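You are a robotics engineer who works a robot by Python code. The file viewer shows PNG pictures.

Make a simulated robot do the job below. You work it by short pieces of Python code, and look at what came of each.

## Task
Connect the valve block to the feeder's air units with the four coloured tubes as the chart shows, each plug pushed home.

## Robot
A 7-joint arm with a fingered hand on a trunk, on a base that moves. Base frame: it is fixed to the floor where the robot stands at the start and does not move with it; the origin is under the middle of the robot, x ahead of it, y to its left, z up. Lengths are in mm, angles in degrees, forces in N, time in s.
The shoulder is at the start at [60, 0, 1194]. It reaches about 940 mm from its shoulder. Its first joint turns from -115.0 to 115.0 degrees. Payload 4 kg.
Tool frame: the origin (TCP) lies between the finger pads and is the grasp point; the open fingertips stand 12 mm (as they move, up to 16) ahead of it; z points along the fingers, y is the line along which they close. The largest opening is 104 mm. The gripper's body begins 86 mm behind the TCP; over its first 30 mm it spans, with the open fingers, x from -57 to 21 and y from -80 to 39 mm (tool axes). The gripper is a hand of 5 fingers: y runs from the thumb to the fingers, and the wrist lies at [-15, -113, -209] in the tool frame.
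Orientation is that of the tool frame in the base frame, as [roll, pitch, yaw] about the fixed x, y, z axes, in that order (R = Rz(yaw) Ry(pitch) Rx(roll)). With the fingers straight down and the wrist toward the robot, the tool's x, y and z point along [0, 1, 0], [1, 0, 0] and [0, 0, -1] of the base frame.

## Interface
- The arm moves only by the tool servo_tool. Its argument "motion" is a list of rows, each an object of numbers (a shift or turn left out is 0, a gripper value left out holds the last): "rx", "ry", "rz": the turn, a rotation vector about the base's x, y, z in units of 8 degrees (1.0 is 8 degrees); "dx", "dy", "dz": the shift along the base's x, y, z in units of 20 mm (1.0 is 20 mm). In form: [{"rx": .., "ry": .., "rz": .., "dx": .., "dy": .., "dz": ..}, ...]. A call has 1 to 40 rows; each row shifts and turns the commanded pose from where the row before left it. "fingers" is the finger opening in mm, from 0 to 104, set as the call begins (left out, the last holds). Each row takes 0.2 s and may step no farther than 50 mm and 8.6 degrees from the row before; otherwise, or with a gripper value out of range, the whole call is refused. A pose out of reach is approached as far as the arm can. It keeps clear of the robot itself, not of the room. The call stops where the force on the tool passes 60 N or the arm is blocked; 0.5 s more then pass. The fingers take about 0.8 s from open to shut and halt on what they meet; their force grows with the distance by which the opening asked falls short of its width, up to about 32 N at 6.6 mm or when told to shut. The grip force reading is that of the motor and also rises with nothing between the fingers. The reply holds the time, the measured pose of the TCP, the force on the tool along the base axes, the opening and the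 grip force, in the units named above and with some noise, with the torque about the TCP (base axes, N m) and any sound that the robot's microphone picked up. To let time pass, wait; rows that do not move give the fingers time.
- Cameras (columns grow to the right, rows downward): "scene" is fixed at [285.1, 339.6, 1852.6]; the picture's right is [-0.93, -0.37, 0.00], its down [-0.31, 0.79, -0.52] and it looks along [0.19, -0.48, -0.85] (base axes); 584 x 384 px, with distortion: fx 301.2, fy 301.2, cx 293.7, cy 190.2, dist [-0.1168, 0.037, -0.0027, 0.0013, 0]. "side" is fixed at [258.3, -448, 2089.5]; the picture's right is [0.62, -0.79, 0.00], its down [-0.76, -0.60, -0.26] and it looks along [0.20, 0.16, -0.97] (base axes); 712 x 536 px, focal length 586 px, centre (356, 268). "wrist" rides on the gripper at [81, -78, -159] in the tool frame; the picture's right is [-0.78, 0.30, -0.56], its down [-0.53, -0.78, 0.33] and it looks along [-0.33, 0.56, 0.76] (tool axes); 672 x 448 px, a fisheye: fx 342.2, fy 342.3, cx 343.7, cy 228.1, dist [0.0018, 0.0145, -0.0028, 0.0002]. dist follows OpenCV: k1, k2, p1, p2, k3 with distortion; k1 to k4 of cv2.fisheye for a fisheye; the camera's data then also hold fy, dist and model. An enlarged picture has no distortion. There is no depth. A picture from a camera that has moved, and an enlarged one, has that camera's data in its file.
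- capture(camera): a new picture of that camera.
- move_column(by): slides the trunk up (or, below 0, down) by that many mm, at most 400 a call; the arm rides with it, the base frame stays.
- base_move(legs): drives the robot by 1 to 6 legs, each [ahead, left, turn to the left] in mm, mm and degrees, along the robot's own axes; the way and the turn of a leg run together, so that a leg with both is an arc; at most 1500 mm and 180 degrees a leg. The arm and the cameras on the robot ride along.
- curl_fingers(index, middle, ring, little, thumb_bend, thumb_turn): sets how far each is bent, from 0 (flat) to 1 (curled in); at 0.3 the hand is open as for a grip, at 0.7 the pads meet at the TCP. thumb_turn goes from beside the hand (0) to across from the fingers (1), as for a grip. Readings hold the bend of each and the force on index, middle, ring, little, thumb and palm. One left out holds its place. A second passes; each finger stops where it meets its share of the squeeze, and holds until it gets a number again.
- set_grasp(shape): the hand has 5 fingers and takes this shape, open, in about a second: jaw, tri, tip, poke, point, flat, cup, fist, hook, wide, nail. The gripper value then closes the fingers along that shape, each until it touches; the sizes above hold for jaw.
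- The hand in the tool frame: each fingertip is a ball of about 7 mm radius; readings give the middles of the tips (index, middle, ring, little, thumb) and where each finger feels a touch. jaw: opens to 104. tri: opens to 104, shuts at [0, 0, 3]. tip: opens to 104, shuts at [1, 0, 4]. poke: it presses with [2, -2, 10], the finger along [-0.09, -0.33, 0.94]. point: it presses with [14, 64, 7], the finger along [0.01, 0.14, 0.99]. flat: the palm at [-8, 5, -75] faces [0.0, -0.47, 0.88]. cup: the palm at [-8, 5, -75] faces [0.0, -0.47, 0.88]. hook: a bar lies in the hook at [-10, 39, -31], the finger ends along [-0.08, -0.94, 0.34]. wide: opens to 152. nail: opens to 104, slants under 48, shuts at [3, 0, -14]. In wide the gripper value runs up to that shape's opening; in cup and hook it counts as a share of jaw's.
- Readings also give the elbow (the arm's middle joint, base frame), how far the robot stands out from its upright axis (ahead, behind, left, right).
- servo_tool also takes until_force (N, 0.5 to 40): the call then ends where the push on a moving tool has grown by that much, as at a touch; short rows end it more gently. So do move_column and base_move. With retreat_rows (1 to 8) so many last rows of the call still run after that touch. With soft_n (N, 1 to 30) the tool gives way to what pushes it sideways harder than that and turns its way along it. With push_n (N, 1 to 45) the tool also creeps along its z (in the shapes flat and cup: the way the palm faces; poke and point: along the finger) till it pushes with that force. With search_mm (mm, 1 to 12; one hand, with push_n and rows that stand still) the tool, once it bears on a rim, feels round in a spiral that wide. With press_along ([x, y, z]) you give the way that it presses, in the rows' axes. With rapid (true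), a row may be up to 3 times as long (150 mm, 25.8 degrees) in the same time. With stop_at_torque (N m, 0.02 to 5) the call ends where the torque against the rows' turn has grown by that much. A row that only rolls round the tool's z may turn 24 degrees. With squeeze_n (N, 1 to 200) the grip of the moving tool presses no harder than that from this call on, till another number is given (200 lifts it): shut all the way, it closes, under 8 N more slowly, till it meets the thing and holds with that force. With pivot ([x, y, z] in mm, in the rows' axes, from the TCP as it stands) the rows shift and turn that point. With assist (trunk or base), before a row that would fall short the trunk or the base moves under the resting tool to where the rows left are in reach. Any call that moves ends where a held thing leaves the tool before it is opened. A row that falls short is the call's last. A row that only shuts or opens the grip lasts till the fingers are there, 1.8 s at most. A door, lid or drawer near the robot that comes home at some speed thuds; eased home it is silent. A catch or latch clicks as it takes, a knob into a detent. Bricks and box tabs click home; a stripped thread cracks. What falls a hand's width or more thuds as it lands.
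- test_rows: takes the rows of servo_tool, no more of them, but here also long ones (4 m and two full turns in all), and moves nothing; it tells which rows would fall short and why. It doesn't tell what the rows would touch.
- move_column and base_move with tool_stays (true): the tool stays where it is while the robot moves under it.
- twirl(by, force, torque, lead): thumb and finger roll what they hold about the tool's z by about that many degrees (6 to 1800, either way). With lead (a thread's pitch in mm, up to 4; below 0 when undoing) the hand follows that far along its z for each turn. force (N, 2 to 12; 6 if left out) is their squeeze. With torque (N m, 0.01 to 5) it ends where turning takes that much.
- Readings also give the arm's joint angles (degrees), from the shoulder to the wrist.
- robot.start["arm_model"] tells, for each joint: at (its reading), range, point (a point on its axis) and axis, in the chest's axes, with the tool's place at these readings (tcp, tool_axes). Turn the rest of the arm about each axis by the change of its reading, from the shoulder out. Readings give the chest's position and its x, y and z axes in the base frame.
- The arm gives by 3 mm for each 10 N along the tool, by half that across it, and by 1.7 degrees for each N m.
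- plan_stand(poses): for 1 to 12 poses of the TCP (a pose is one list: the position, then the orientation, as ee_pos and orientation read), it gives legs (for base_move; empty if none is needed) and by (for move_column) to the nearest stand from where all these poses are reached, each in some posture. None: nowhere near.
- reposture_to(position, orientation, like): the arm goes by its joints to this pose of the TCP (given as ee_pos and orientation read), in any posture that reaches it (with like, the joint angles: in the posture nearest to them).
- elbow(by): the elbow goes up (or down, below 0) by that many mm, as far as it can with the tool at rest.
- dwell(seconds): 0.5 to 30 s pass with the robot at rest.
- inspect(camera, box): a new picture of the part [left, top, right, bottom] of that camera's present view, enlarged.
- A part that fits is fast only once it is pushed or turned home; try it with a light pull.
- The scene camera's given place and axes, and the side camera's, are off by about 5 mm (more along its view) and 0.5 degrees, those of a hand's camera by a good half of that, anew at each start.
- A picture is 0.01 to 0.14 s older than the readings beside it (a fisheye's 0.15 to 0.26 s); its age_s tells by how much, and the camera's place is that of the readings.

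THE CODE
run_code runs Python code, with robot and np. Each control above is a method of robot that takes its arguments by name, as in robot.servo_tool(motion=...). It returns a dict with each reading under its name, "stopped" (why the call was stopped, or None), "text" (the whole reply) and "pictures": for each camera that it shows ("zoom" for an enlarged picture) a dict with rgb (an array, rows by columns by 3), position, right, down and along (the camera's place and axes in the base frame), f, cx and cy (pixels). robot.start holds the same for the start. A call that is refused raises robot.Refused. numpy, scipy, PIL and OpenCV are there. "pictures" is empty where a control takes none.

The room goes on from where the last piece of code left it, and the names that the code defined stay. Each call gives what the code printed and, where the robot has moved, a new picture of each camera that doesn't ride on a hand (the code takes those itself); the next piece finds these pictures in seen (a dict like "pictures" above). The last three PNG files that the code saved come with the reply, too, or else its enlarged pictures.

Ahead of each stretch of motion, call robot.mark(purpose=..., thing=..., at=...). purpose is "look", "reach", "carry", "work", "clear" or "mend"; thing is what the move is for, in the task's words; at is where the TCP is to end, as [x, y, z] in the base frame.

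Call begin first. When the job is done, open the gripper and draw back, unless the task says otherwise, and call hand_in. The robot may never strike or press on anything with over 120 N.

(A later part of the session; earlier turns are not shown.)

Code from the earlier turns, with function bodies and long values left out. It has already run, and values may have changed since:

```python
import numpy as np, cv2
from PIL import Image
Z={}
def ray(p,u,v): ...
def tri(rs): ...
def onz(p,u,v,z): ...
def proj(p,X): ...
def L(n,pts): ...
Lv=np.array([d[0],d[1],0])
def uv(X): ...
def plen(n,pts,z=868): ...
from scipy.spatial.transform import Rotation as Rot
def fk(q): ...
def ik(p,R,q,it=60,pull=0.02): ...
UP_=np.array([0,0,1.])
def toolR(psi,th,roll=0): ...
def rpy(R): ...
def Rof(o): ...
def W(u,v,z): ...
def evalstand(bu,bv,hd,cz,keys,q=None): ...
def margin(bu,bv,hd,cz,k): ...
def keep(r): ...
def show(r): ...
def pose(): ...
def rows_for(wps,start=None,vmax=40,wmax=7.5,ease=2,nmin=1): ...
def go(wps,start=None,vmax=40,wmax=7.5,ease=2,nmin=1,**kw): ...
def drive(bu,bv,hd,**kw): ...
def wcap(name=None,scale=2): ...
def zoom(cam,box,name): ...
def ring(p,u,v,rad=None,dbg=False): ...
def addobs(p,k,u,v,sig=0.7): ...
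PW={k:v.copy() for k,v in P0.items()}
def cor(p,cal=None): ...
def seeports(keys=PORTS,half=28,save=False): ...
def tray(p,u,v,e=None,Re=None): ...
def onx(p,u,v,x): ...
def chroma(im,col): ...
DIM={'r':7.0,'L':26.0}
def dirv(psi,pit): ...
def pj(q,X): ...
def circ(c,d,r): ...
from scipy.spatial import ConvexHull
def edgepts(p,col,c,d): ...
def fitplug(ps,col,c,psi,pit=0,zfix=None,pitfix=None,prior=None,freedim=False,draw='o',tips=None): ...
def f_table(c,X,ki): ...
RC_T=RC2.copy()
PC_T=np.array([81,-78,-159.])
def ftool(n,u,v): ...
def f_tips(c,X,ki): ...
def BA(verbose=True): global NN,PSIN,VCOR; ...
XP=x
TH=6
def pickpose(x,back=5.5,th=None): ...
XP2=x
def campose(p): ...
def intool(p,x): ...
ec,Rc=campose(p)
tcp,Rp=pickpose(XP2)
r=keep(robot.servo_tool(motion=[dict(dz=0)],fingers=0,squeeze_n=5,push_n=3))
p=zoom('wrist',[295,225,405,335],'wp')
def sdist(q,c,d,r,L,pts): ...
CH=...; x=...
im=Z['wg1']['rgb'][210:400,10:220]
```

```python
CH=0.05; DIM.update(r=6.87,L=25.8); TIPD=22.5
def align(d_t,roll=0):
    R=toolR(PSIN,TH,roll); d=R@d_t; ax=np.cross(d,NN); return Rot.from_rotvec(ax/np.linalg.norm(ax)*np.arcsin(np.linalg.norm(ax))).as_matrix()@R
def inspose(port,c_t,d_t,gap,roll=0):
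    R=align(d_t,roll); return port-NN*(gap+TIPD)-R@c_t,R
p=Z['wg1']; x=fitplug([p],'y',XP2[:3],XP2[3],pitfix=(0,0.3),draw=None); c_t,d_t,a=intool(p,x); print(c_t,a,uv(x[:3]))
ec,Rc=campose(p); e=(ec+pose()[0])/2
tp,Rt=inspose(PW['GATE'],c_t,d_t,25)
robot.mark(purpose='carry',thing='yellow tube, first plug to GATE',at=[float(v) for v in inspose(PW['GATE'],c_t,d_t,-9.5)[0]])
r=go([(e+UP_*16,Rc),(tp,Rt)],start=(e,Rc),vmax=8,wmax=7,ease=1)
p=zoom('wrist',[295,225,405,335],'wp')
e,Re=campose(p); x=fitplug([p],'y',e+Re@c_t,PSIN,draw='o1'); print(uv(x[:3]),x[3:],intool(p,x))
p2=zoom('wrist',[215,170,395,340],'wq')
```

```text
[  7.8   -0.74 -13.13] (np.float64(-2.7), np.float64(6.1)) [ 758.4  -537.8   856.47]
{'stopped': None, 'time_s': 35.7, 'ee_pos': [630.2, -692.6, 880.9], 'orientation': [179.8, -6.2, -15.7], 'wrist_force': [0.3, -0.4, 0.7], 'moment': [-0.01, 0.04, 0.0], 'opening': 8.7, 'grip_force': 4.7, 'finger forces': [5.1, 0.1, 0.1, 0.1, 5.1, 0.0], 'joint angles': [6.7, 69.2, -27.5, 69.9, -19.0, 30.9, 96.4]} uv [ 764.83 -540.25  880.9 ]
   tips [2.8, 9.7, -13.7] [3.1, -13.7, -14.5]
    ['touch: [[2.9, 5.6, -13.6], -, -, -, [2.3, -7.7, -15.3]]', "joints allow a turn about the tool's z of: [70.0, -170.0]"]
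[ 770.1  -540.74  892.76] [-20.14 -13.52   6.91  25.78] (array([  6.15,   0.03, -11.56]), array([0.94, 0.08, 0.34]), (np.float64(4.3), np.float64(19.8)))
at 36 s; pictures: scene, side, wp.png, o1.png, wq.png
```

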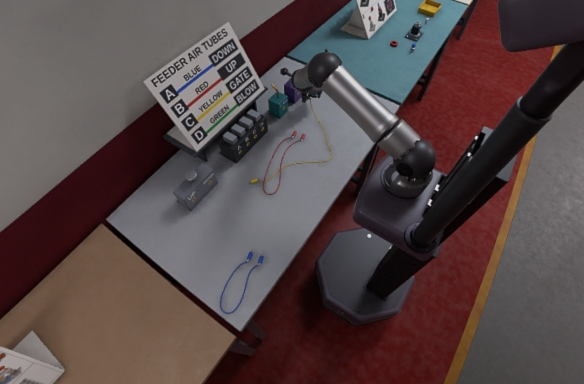

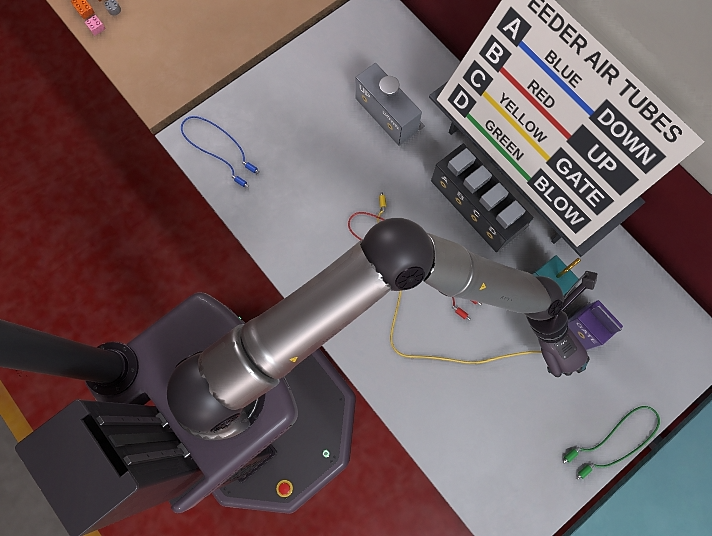

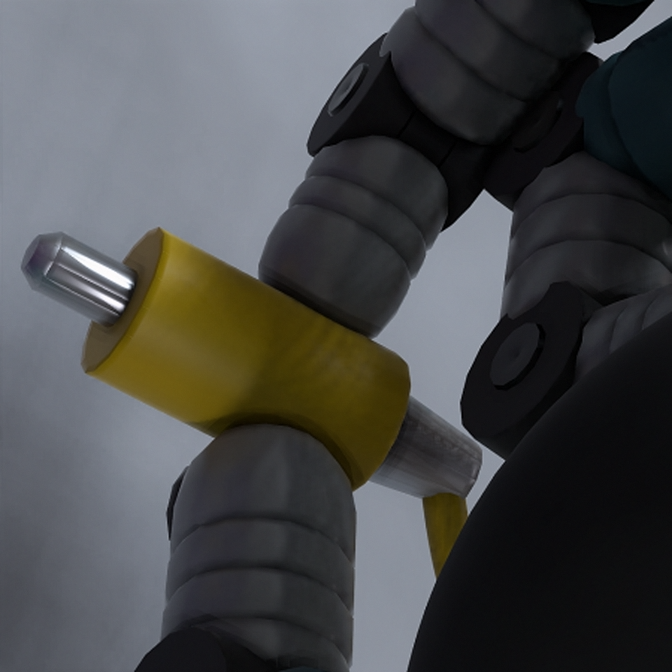

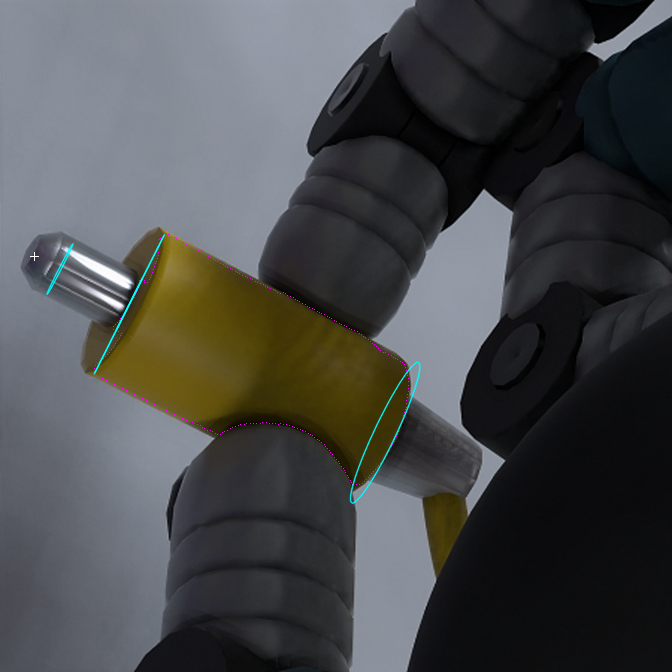

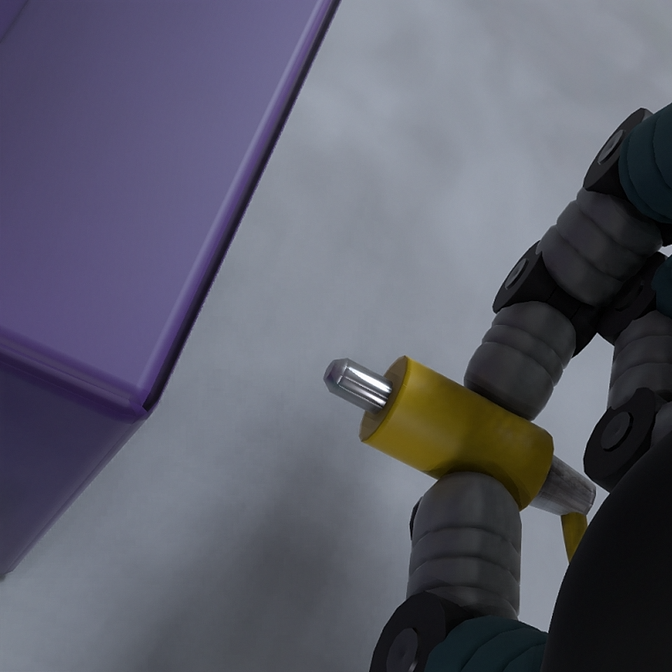

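```python
SC=dict(robot.start['pictures']['scene'],cam='scene'); SD=dict(robot.start['pictures']['side'],cam='side')
def look(cam,X,h,name):
    u,v=proj(cor(SC if cam=='scene' else SD),X); return zoom(cam,[u-h*1.5,v-h,u+h*1.5,v+h],name)
pa=look('scene',PW['GATE']-NN*20,12,'ca'); pb=look('side',PW['GATE']-NN*20,22,'sa')
print(pa['f'],pb['f'])
for q in (pa,pb): print(proj(cor(q),PW['GATE']),proj(cor(q),PW['GATE']-NN*25))
```

```text
4270.7 6323.6
[241.37 162.9 ] [304.84 192.31]
[433.49 202.3 ] [339.18 285.62]
at 36 s; pictures: ca.png, sa.png
```

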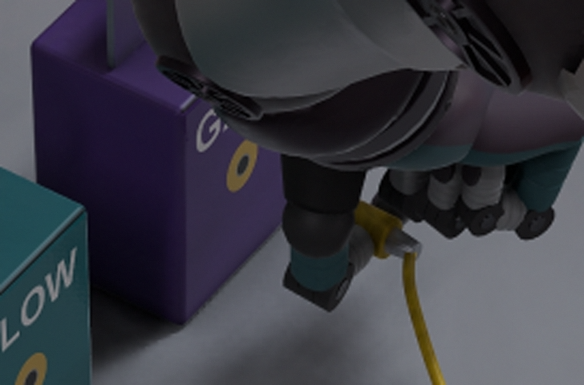

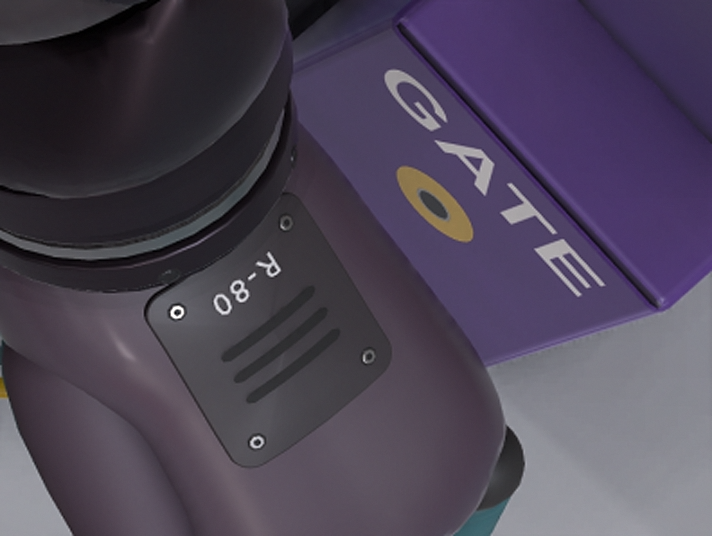

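```python
p=Z['wp']; ec,Rc=campose(p); print(ec,pose()[0],tp)
c_t=np.array([7.95,-0.85,-13.5]); x0=fitplug([Z['wg1']],'y',XP2[:3],XP2[3],pitfix=(0,0.3),draw=None); _,d_t,_=intool(Z['wg1'],x0)
def drawplug(p,c,d,name,k=2,gain=1.6,port=None):
    q=cor(p); im=cv2.resize(np.clip(p['rgb']*gain,0,255).astype(np.uint8),None,fx=k,fy=k,interpolation=cv2.INTER_CUBIC)
    def pl(X,col): cv2.polylines(im,[np.round(((pj(q,X)+.5)*k-.5)*8).astype(np.int32)],True,col,1,cv2.LINE_AA,3)
    for s_,rr in [(13,6.9),(-13,6.9),(-23,3.2),(20.5,2.8),(22.5,1.2)]: pl(circ(c+d*s_,d,rr),(0,255,255))
    if port is not None: pl(circ(port,NN,9.2),(255,0,255)); pl(circ(port,NN,3.3),(255,0,255))
    Image.fromarray(im).save(name+'.png')
e=(ec+pose()[0]+tp)/3; cw=e+Rc@c_t; dw=Rc@d_t
print('tip rel port (n,l,z)',uv(cw+dw*TIPD-PW['GATE']),np.degrees(np.arctan2(dw[1],dw[0])),np.degrees(np.arcsin(dw[2])))
drawplug(Z['ca'],cw,dw,'o1',port=PW['GATE']); drawplug(Z['wp'],ec+Rc@c_t,dw,'o2',k=1)
for k in ['gate_botL','gate_topL']: print(k,proj(cor(Z['wq']),PW[k]))
```

```text
[ 630.57 -692.89  880.6 ] [ 630.2 -692.6  880.9] [ 629.9  -693.44  881.49]
tip rel port (n,l,z) [-24.72   0.62  -0.03] -12.954053822514545 0.17297760224140352
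gate_botL [ -2.93 566.08]
gate_topL [173.43 414.3 ]
at 36 s; pictures: o1.png, o2.png
```

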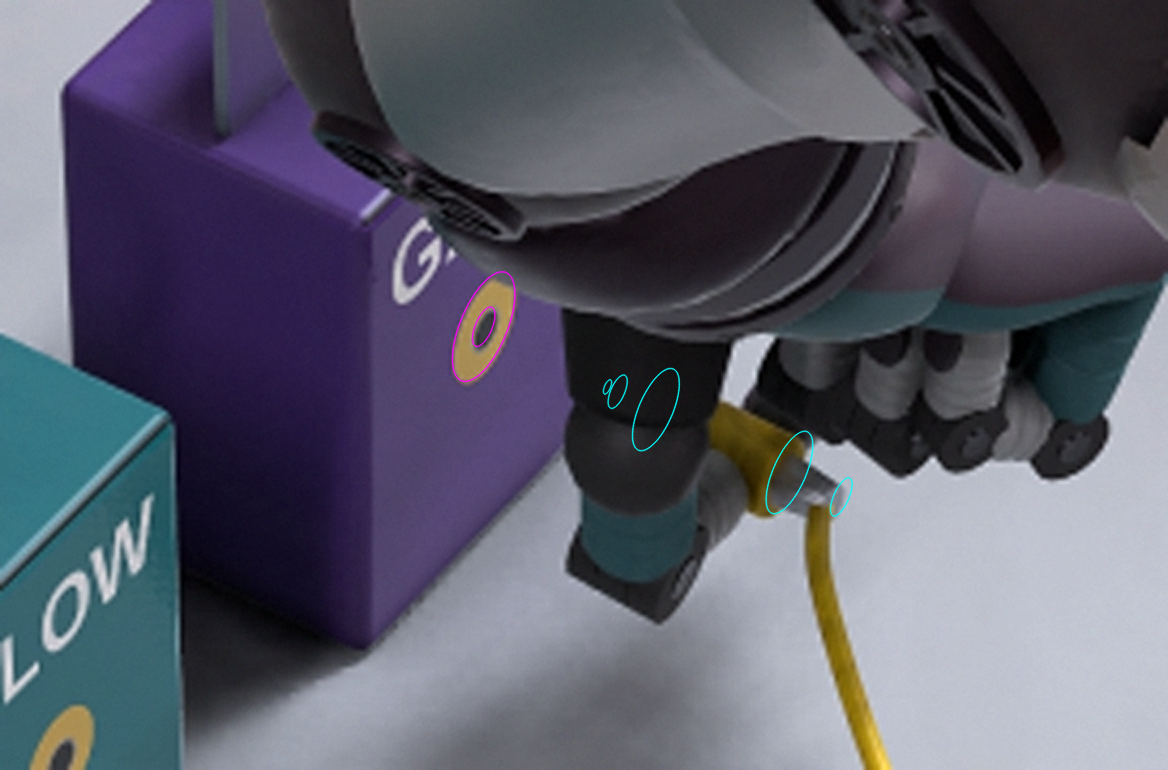

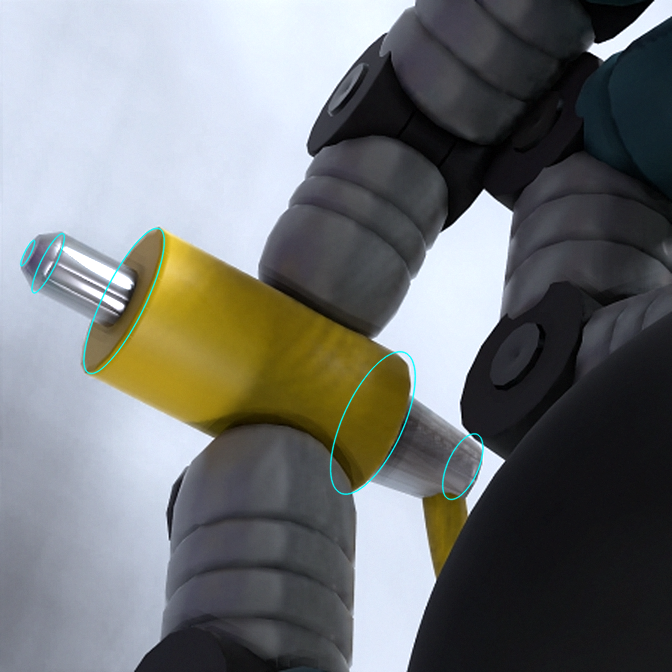

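```python
robot.mark(purpose='work',thing='yellow plug into GATE',at=[float(v) for v in inspose(PW['GATE'],c_t,d_t,-9.5)[0]])
def rel(port,r=None):
    e,Re=pose(); return uv(e+Re@(c_t+d_t*TIPD)-PW[port])
def line(vec,steps):
    vec=np.array(vec,float); s=np.array(steps,float); s/=s.sum()
    return [dict(dx=float(vec[0]*k/20),dy=float(vec[1]*k/20),dz=float(vec[2]*k/20)) for k in s]
rows=line(NN*18-Lv*0.8+UP_*0.2,[4,5,5,4])+line(NN*19,[2.5]*8)
r=keep(robot.servo_tool(motion=rows,until_force=3)); show(r); print('tip rel',rel('GATE'))
p=zoom('wrist',[275,215,405,345],'wp'); pa=look('scene',PW['GATE']-NN*20,12,'ca')
```

```text
{'stopped': "stopped in row 10: the force on the tool changed by as much as was asked; the commanded pose now lies on the row's line, as far along as the tool got", 'time_s': 38.2, 'ee_pos': [656.2, -699.5, 879.8], 'orientation': [179.8, -6.2, -15.7], 'wrist_force': [-0.7, 0.3, 0.0], 'moment': [0.02, -0.03, 0.0], 'opening': 8.8, 'grip_force': 5.0, 'finger forces': [5.1, 0.0, 0.1, 0.0, 5.2, 0.0], 'joint angles': [8.0, 72.1, -26.3, 62.3, -18.0, 35.4, 95.0]} uv [ 791.71 -541.38  879.8 ]
   tips [3.2, 11.0, -13.7] [2.1, -13.8, -15.0]
    ['touch: [[3.5, 5.6, -15.2], -, -, -, [2.2, -7.3, -15.1]]', "joints allow a turn about the tool's z of: [50.0, -70.0]", "stopped in row 10: the force on the tool changed by as much as was asked; the commanded pose now lies on the row's line, as far along as the tool got"]
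tip rel [ 2.07 -0.14 -1.26]
at 38 s; pictures: scene, side, wp.png, ca.png
```

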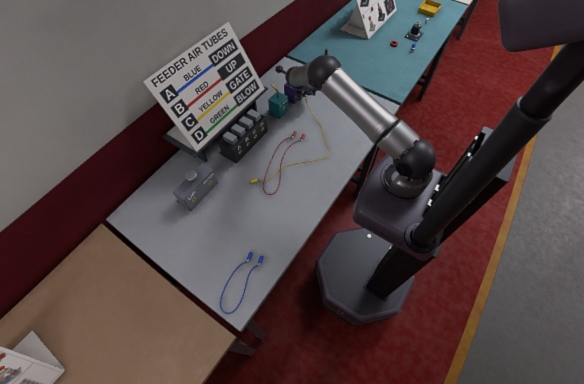

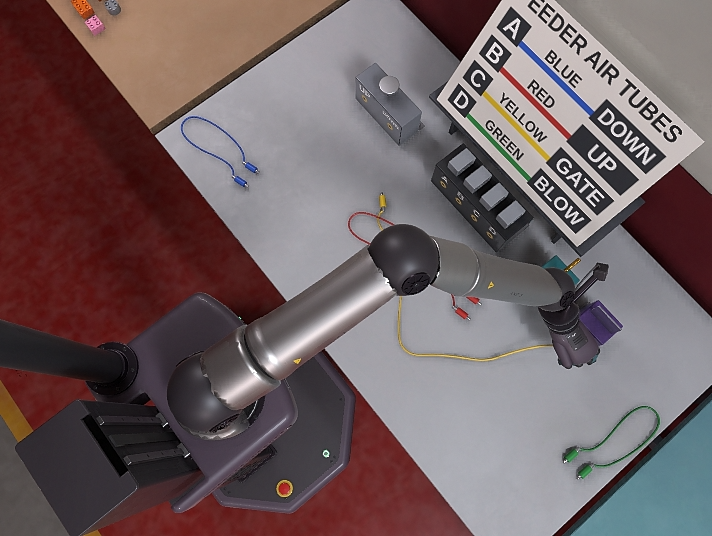

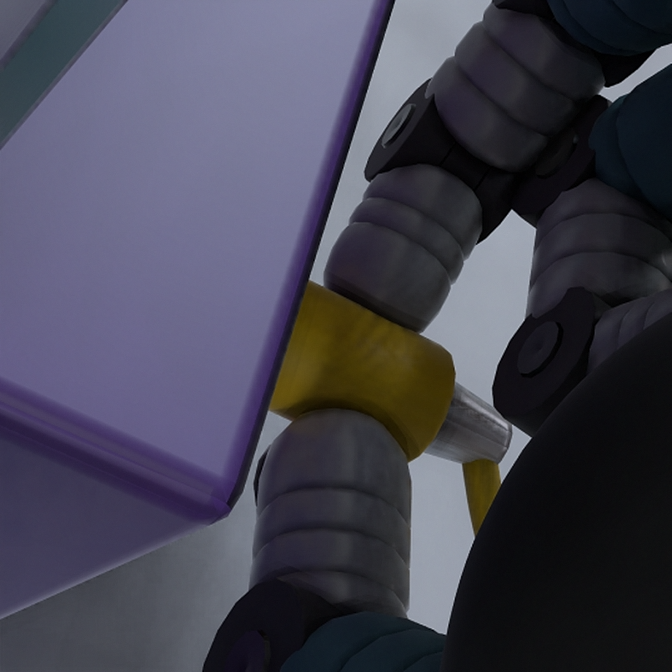

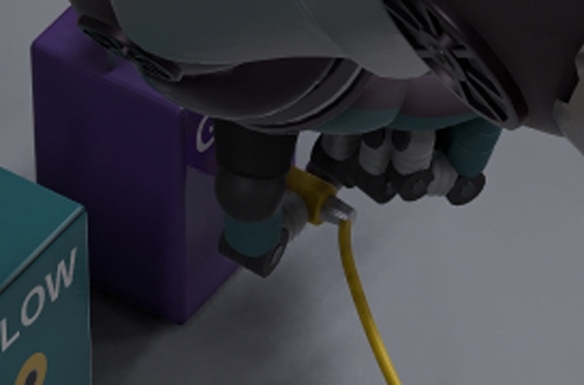

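```python
p=Z['wp']; ec,Rc=campose(p); e=(ec+pose()[0])/2; print(uv(ec+Rc@(c_t+d_t*TIPD)-PW['GATE']))
drawplug(p,ec+Rc@c_t,Rc@d_t,'o2',k=1); drawplug(Z['ca'],e+Rc@c_t,Rc@d_t,'o1',port=PW['GATE'])
```

```text
[ 0.98  1.05 -0.45]
at 38 s; pictures: o2.png, o1.png
```

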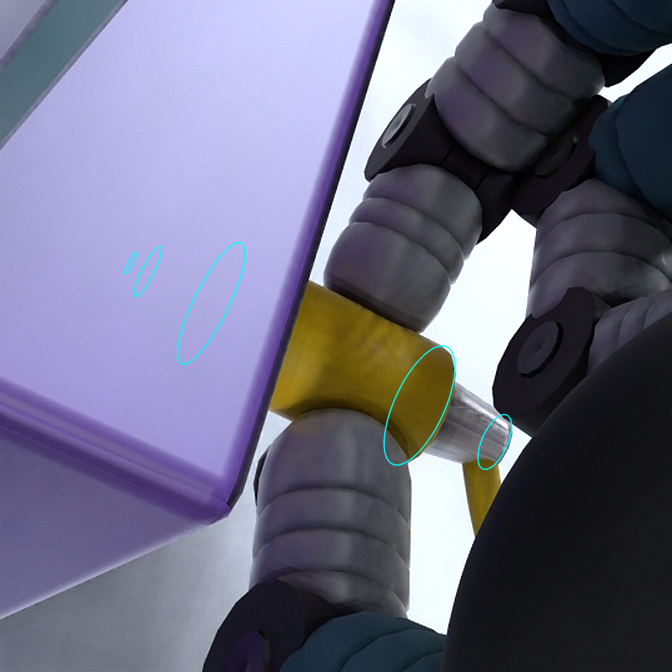

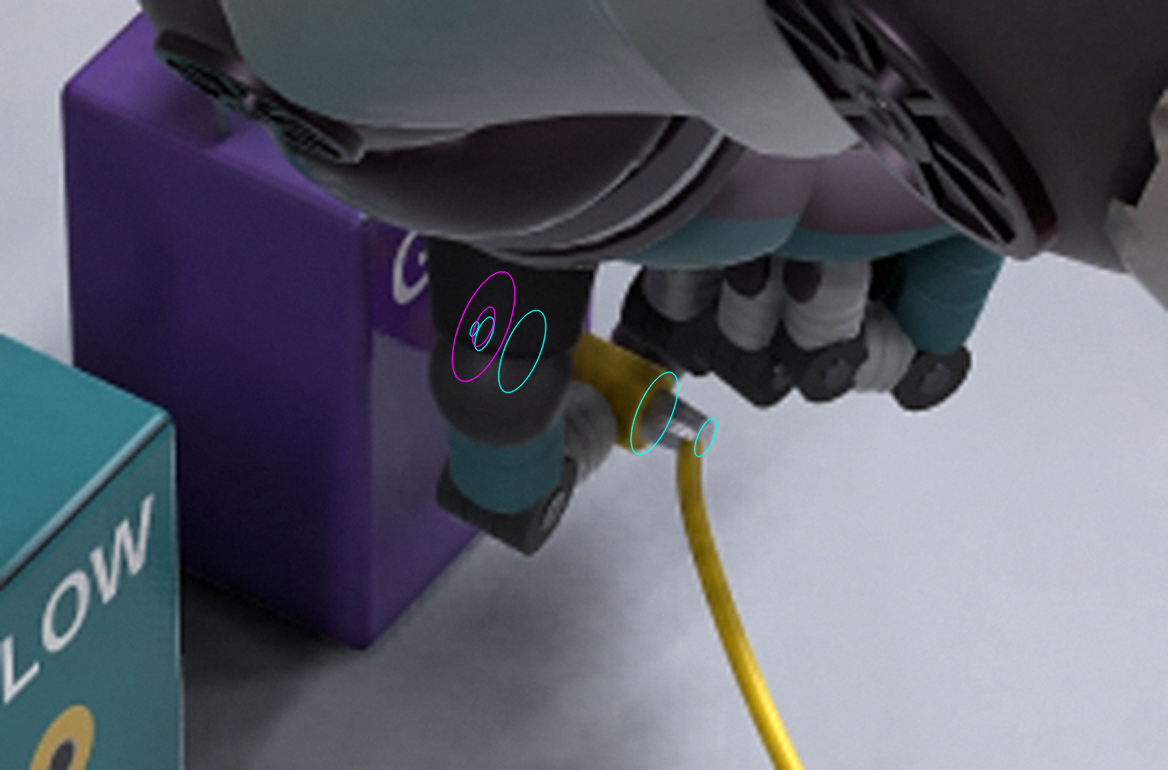

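```python
r=keep(robot.servo_tool(motion=[dict(dz=0)]+line(NN*10.5,[1]*7),until_force=9,squeeze_n=12,fingers=0)); show(r); print('tip rel',rel('GATE'))
def check(port,h=12):
    p=zoom('wrist',[275,215,405,345],'wp'); pa=look('scene',PW[port]-NN*20,h,'ca'); ec,Rc=campose(p); e=(ec+pose()[0])/2
    print('tip rel (cam)',uv(ec+Rc@(c_t+d_t*TIPD)-PW[port]))
    drawplug(p,ec+Rc@c_t,Rc@d_t,'o2',k=1); drawplug(pa,PW[port]-NN*13,NN,'o1',port=PW[port])
check('GATE')
```

```text
{'stopped': "stopped in row 8: the force on the tool changed by as much as was asked; the commanded pose now lies on the row's line, as far along as the tool got", 'time_s': 40.3, 'ee_pos': [658.1, -701.4, 879.6], 'orientation': [179.8, -6.2, -15.7], 'wrist_force': [-4.1, 0.9, 0.5], 'moment': [-0.03, -0.1, 0.02], 'opening': 7.4, 'grip_force': 11.5, 'finger forces': [11.2, 0.1, 0.0, 0.1, 11.5, 0.1], 'joint angles': [8.3, 72.6, -26.3, 61.3, -17.7, 35.9, 94.8]} uv [ 793.98 -542.83  879.6 ]
   tips [4.0, 10.3, -13.5] [2.0, -13.0, -14.7]
    ['touch: [[4.1, 5.6, -13.7], -, -, -, [1.7, -8.4, -14.4]]', "joints allow a turn about the tool's z of: [50.0, -70.0]", "stopped in row 8: the force on the tool changed by as much as was asked; the commanded pose now lies on the row's line, as far along as the tool got"]
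tip rel [ 4.34 -1.58 -1.46]
tip rel (cam) [ 4.01 -1.71 -0.81]
at 40 s; pictures: scene, side, ca.png, o2.png, o1.png
```

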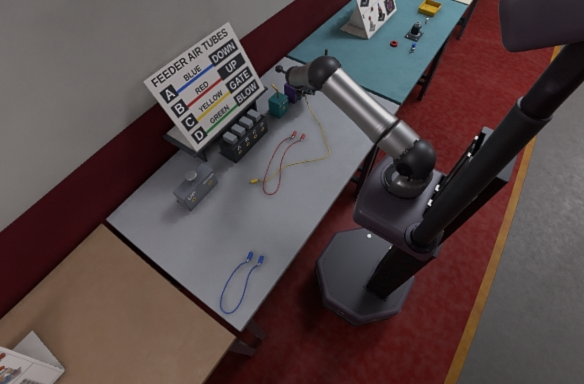

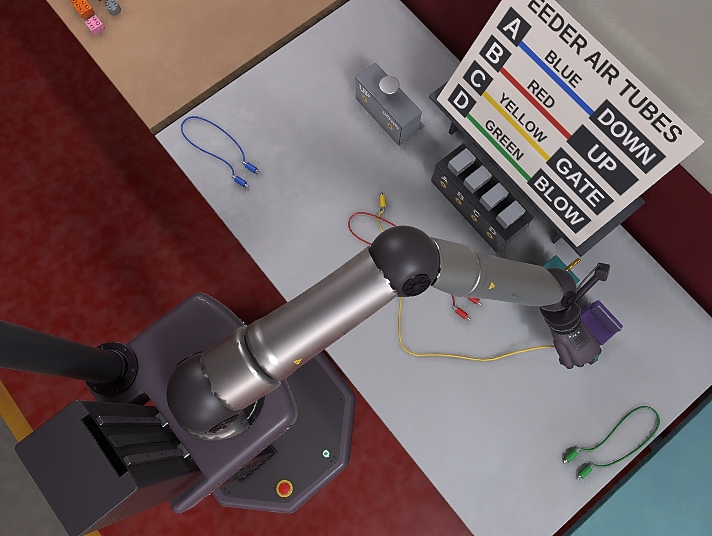

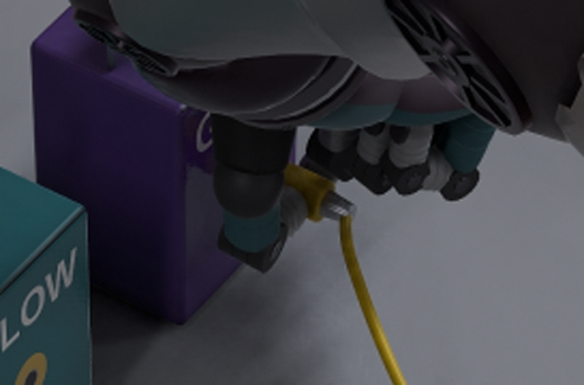

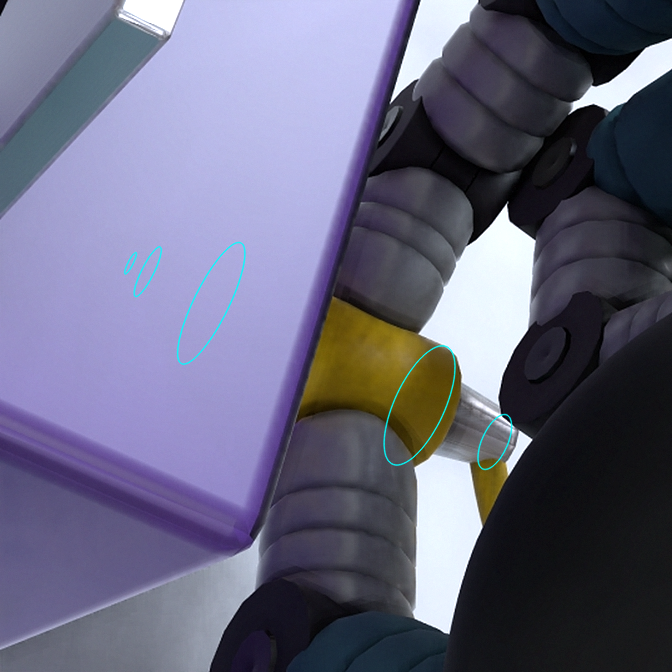

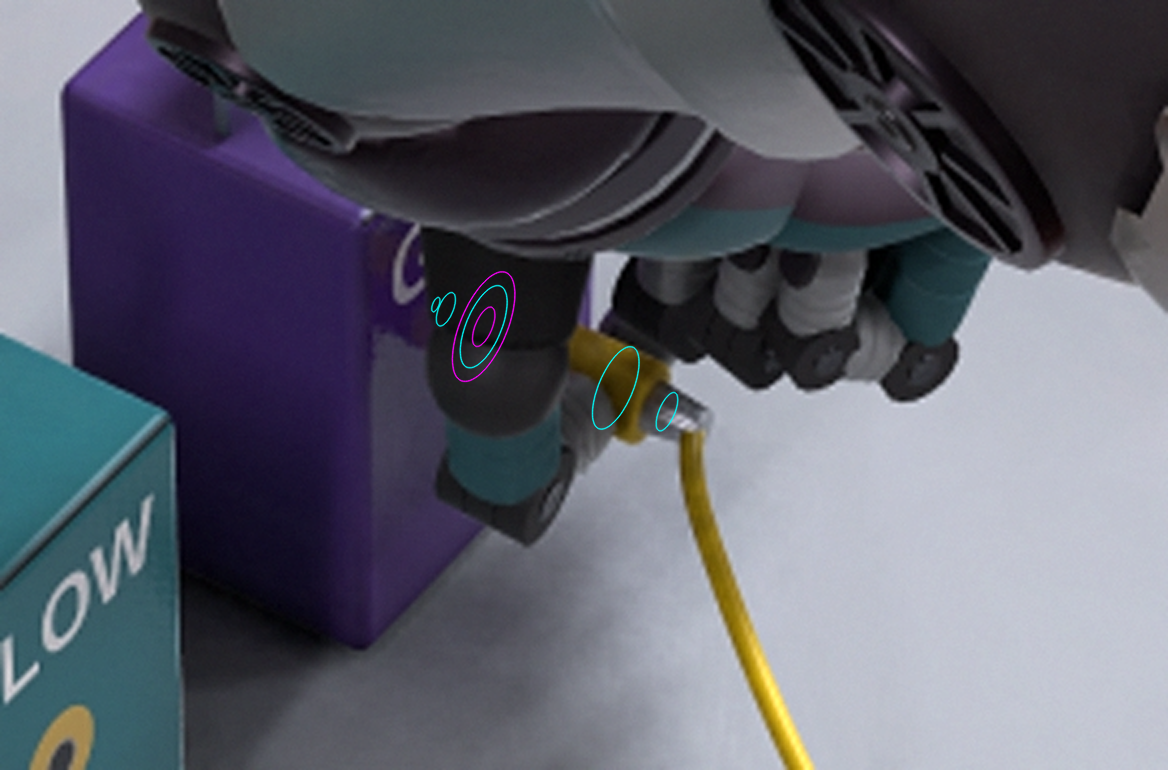

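```python
r=keep(robot.servo_tool(motion=line(NN*14,[1]*9),until_force=13,squeeze_n=25,fingers=0)); show(r); print('tip rel',rel('GATE')); print(r['text'][-300:])
check('GATE')
```

```text
{'stopped': "stopped in row 9: the force on the tool changed by as much as was asked; the commanded pose now lies on the row's line, as far along as the tool got", 'time_s': 42.6, 'ee_pos': [659.0, -701.7, 880.0], 'orientation': [179.8, -6.2, -16.1], 'wrist_force': [-5.5, 0.4, 0.9], 'moment': [0.0, -0.07, -0.04], 'opening': 6.7, 'grip_force': 25.1, 'finger forces': [22.7, 0.0, 0.0, 0.0, 22.7, 0.1], 'joint angles': [8.3, 73.0, -26.3, 60.2, -17.4, 37.0, 94.8]} uv [ 794.92 -542.92  880.  ]
   tips [3.4, 8.8, -14.7] [0.6, -12.2, -16.2]
    ['touch: [[3.3, 6.3, -14.7], -, -, -, [0.1, -7.7, -15.0]]', "joints allow a turn about the tool's z of: [50.0, -70.0]", "stopped in row 9: the force on the tool changed by as much as was asked; the commanded pose now lies on the row's line, as far along as the tool got"]
tip rel [ 5.29 -1.88 -1.06]
276.0, 276.0, 387.0]
chest position: [103.5, -234.0, 1193.4]
chest axes: [[0.9756, -0.2196, -0.0015], [0.2196, 0.9756, 0.0001], [0.0015, -0.0004, 1.0]]
stopped in row 9: the force on the tool changed by as much as was asked; the commanded pose now lies on the row's line, as far along as the tool got
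tip rel (cam) [ 6.94 -0.6  -1.05]
at 43 s; pictures: scene, side, ca.png, o2.png, o1.png
```

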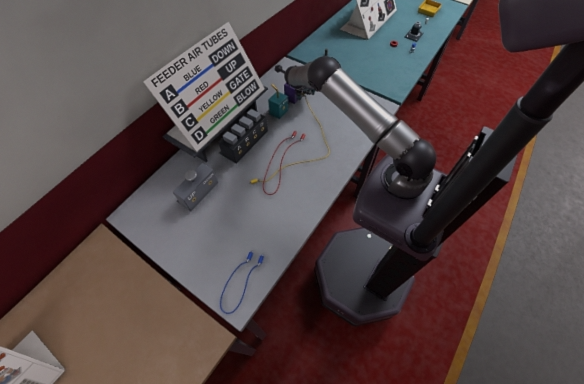

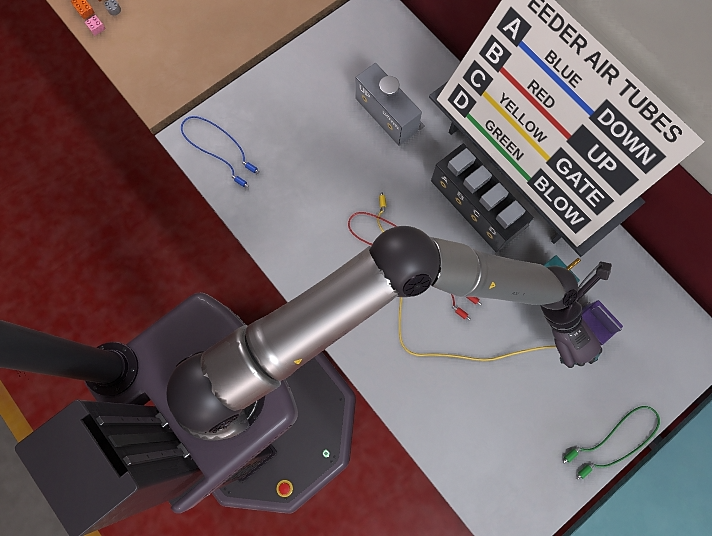

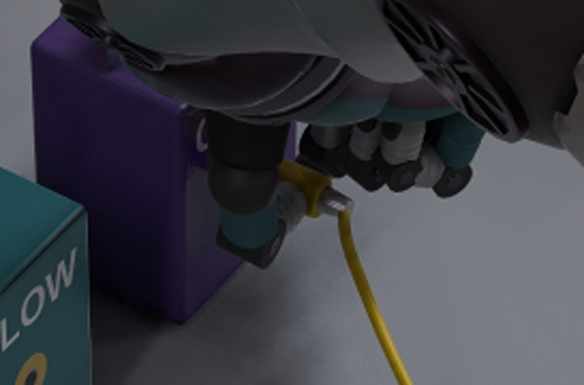

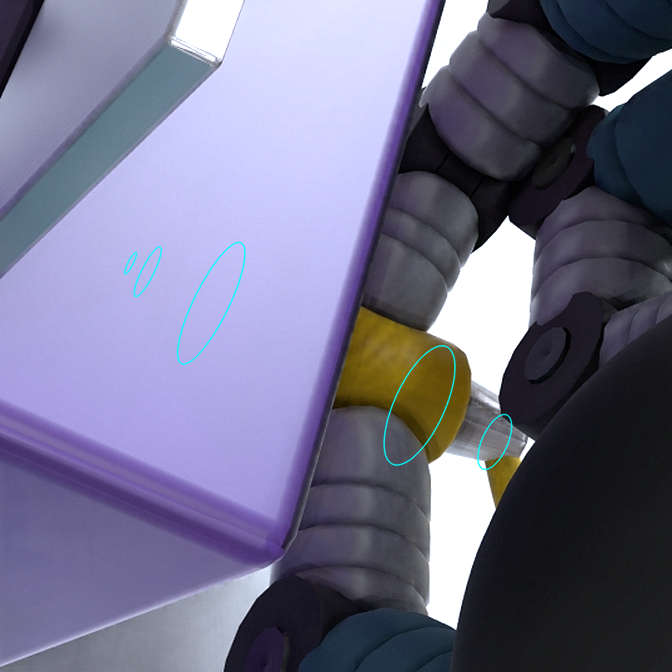

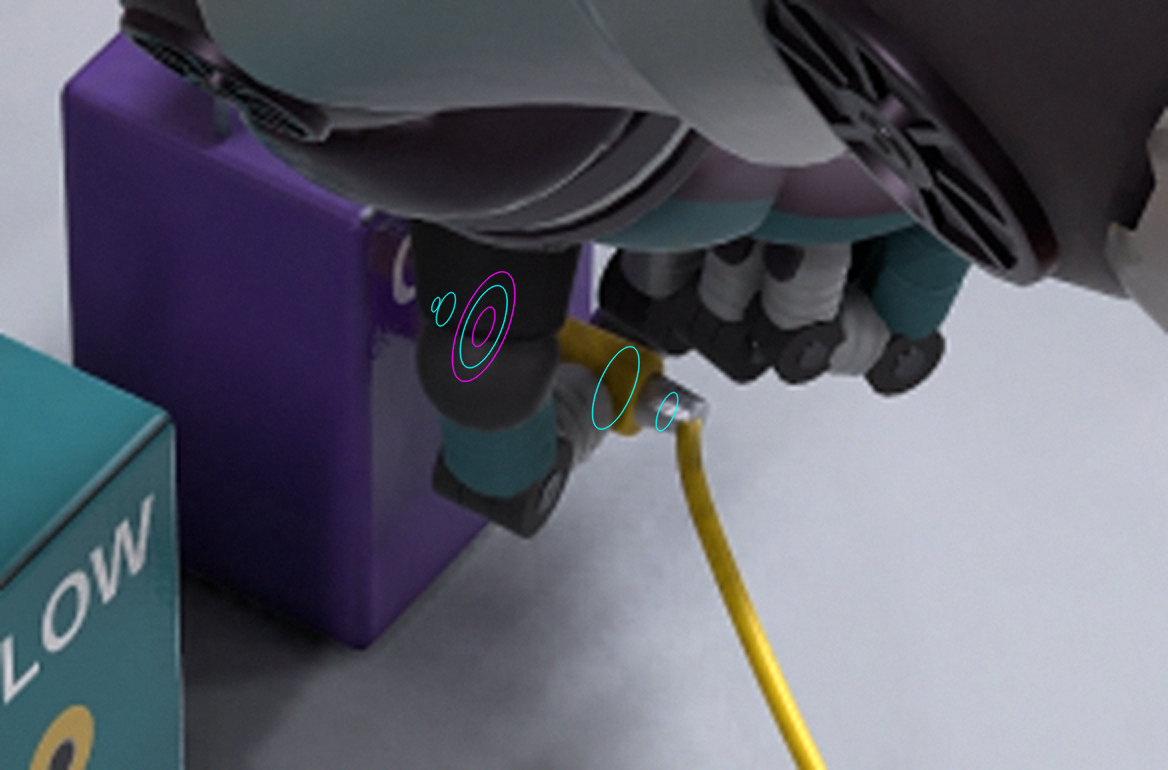

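```python
rows=line(Lv*1.4-UP_*1.2,[1,1])+[dict(dz=0)]*5
r=keep(robot.servo_tool(motion=rows,push_n=16,press_along=[float(v) for v in NN])); show(r); print('tip rel',rel('GATE'))
check('GATE')
```

```text
{'stopped': None, 'time_s': 44.1, 'ee_pos': [660.9, -700.8, 877.8], 'orientation': [179.8, -5.8, -16.2], 'wrist_force': [-14.3, 1.0, 1.3], 'moment': [-0.04, -0.22, -0.03], 'opening': 6.3, 'grip_force': 25.4, 'finger forces': [23.3, 0.0, 0.0, 0.0, 22.6, 0.0], 'joint angles': [8.4, 73.5, -26.2, 59.0, -17.3, 37.8, 94.6]} uv [ 796.58 -541.64  877.8 ]
   tips [2.9, 10.2, -14.4] [-0.2, -12.7, -15.5]
    ['mean force: [-13.82, 1.48, 1.95]', 'touch: [[2.7, 5.5, -13.0], -, -, -, [0.3, -6.6, -15.4]]', "joints allow a turn about the tool's z of: [40.0, -70.0]"]
tip rel [ 7.05 -0.65 -3.46]
tip rel (cam) [ 7.64 -1.36 -1.88]
at 44 s; pictures: scene, side, ca.png, o2.png, o1.png
```

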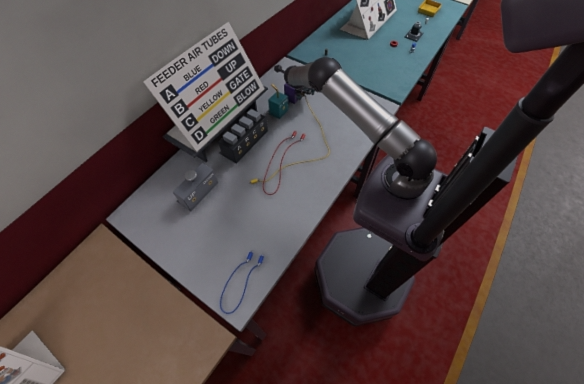

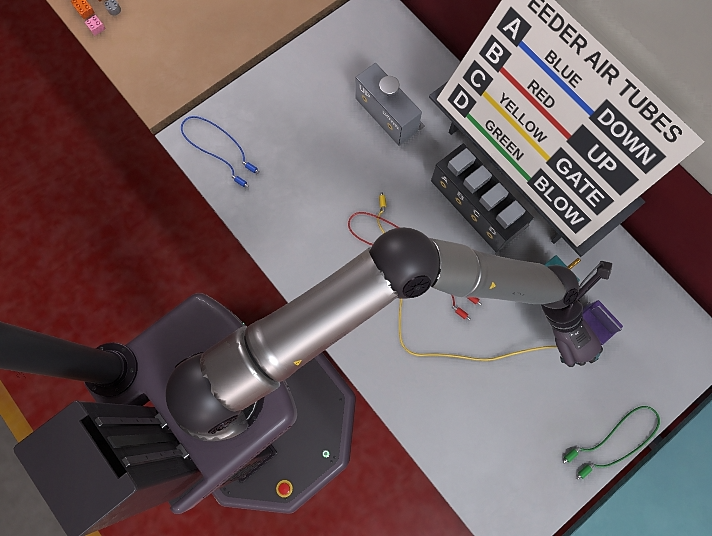

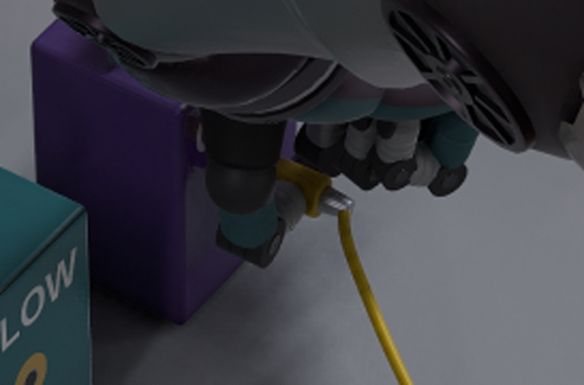

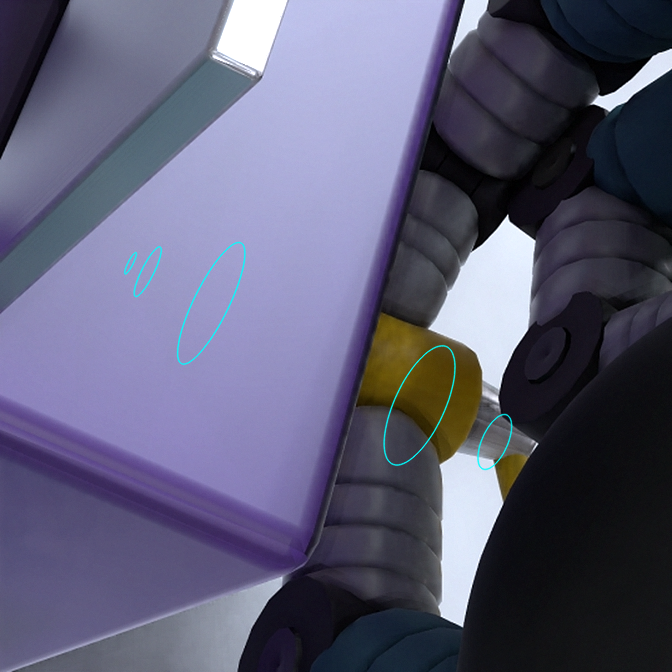

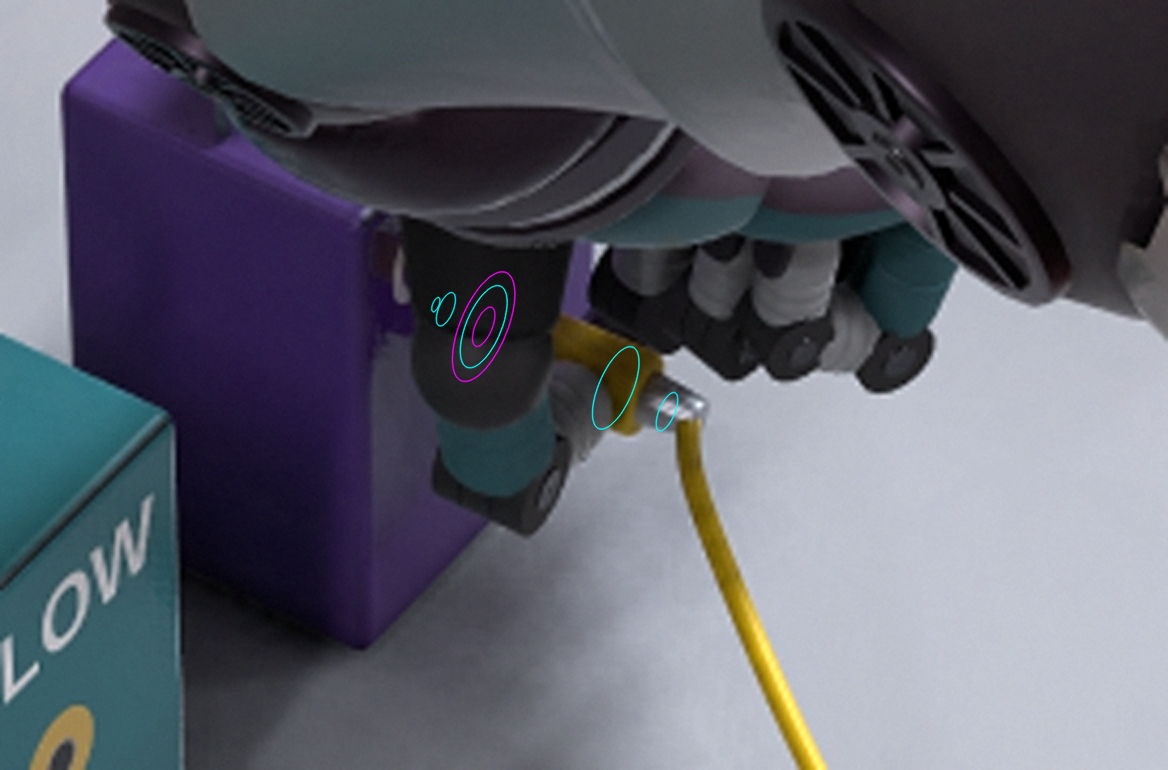

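```python
e,Re=pose(); piv=NN*27+UP_*13
rows=line(-Lv*1.0+UP_*0.7,[1,1,1])
for q in rows: q['rz']=-5.5/8/3
rows+= [dict(dz=0)]*4
r=keep(robot.servo_tool(motion=rows,push_n=20,press_along=[float(v) for v in NN],pivot=[float(v) for v in piv])); show(r); print('tip rel',rel('GATE'), 'F',uv(np.array(r['wrist_force'])))
check('GATE')
```

```text
{'stopped': None, 'time_s': 45.8, 'ee_pos': [665.6, -701.4, 879.7], 'orientation': [179.9, -5.8, -21.6], 'wrist_force': [-17.0, 3.0, 2.2], 'moment': [-0.05, -0.26, -0.05], 'opening': 6.2, 'grip_force': 25.3, 'finger forces': [22.6, 0.0, 0.0, 0.0, 22.6, 0.0], 'joint angles': [8.3, 75.5, -26.7, 54.3, -15.5, 44.1, 97.9]} uv [ 801.3  -541.21  879.7 ]
   tips [4.3, 9.8, -12.9] [-1.8, -12.3, -16.6]
    ['mean force: [-15.97, 2.01, 2.23]', 'touch: [[2.9, 6.4, -14.1], -, -, -, [-1.7, -6.6, -15.9]]', "joints allow a turn about the tool's z of: [40.0, -80.0]", 'heard: snap']
tip rel [11.64 -2.98 -1.56] F [-17.25  -0.74   2.2 ]
tip rel (cam) [12.95 -2.16 -1.58]
at 46 s; pictures: scene, side, ca.png, o2.png, o1.png
```

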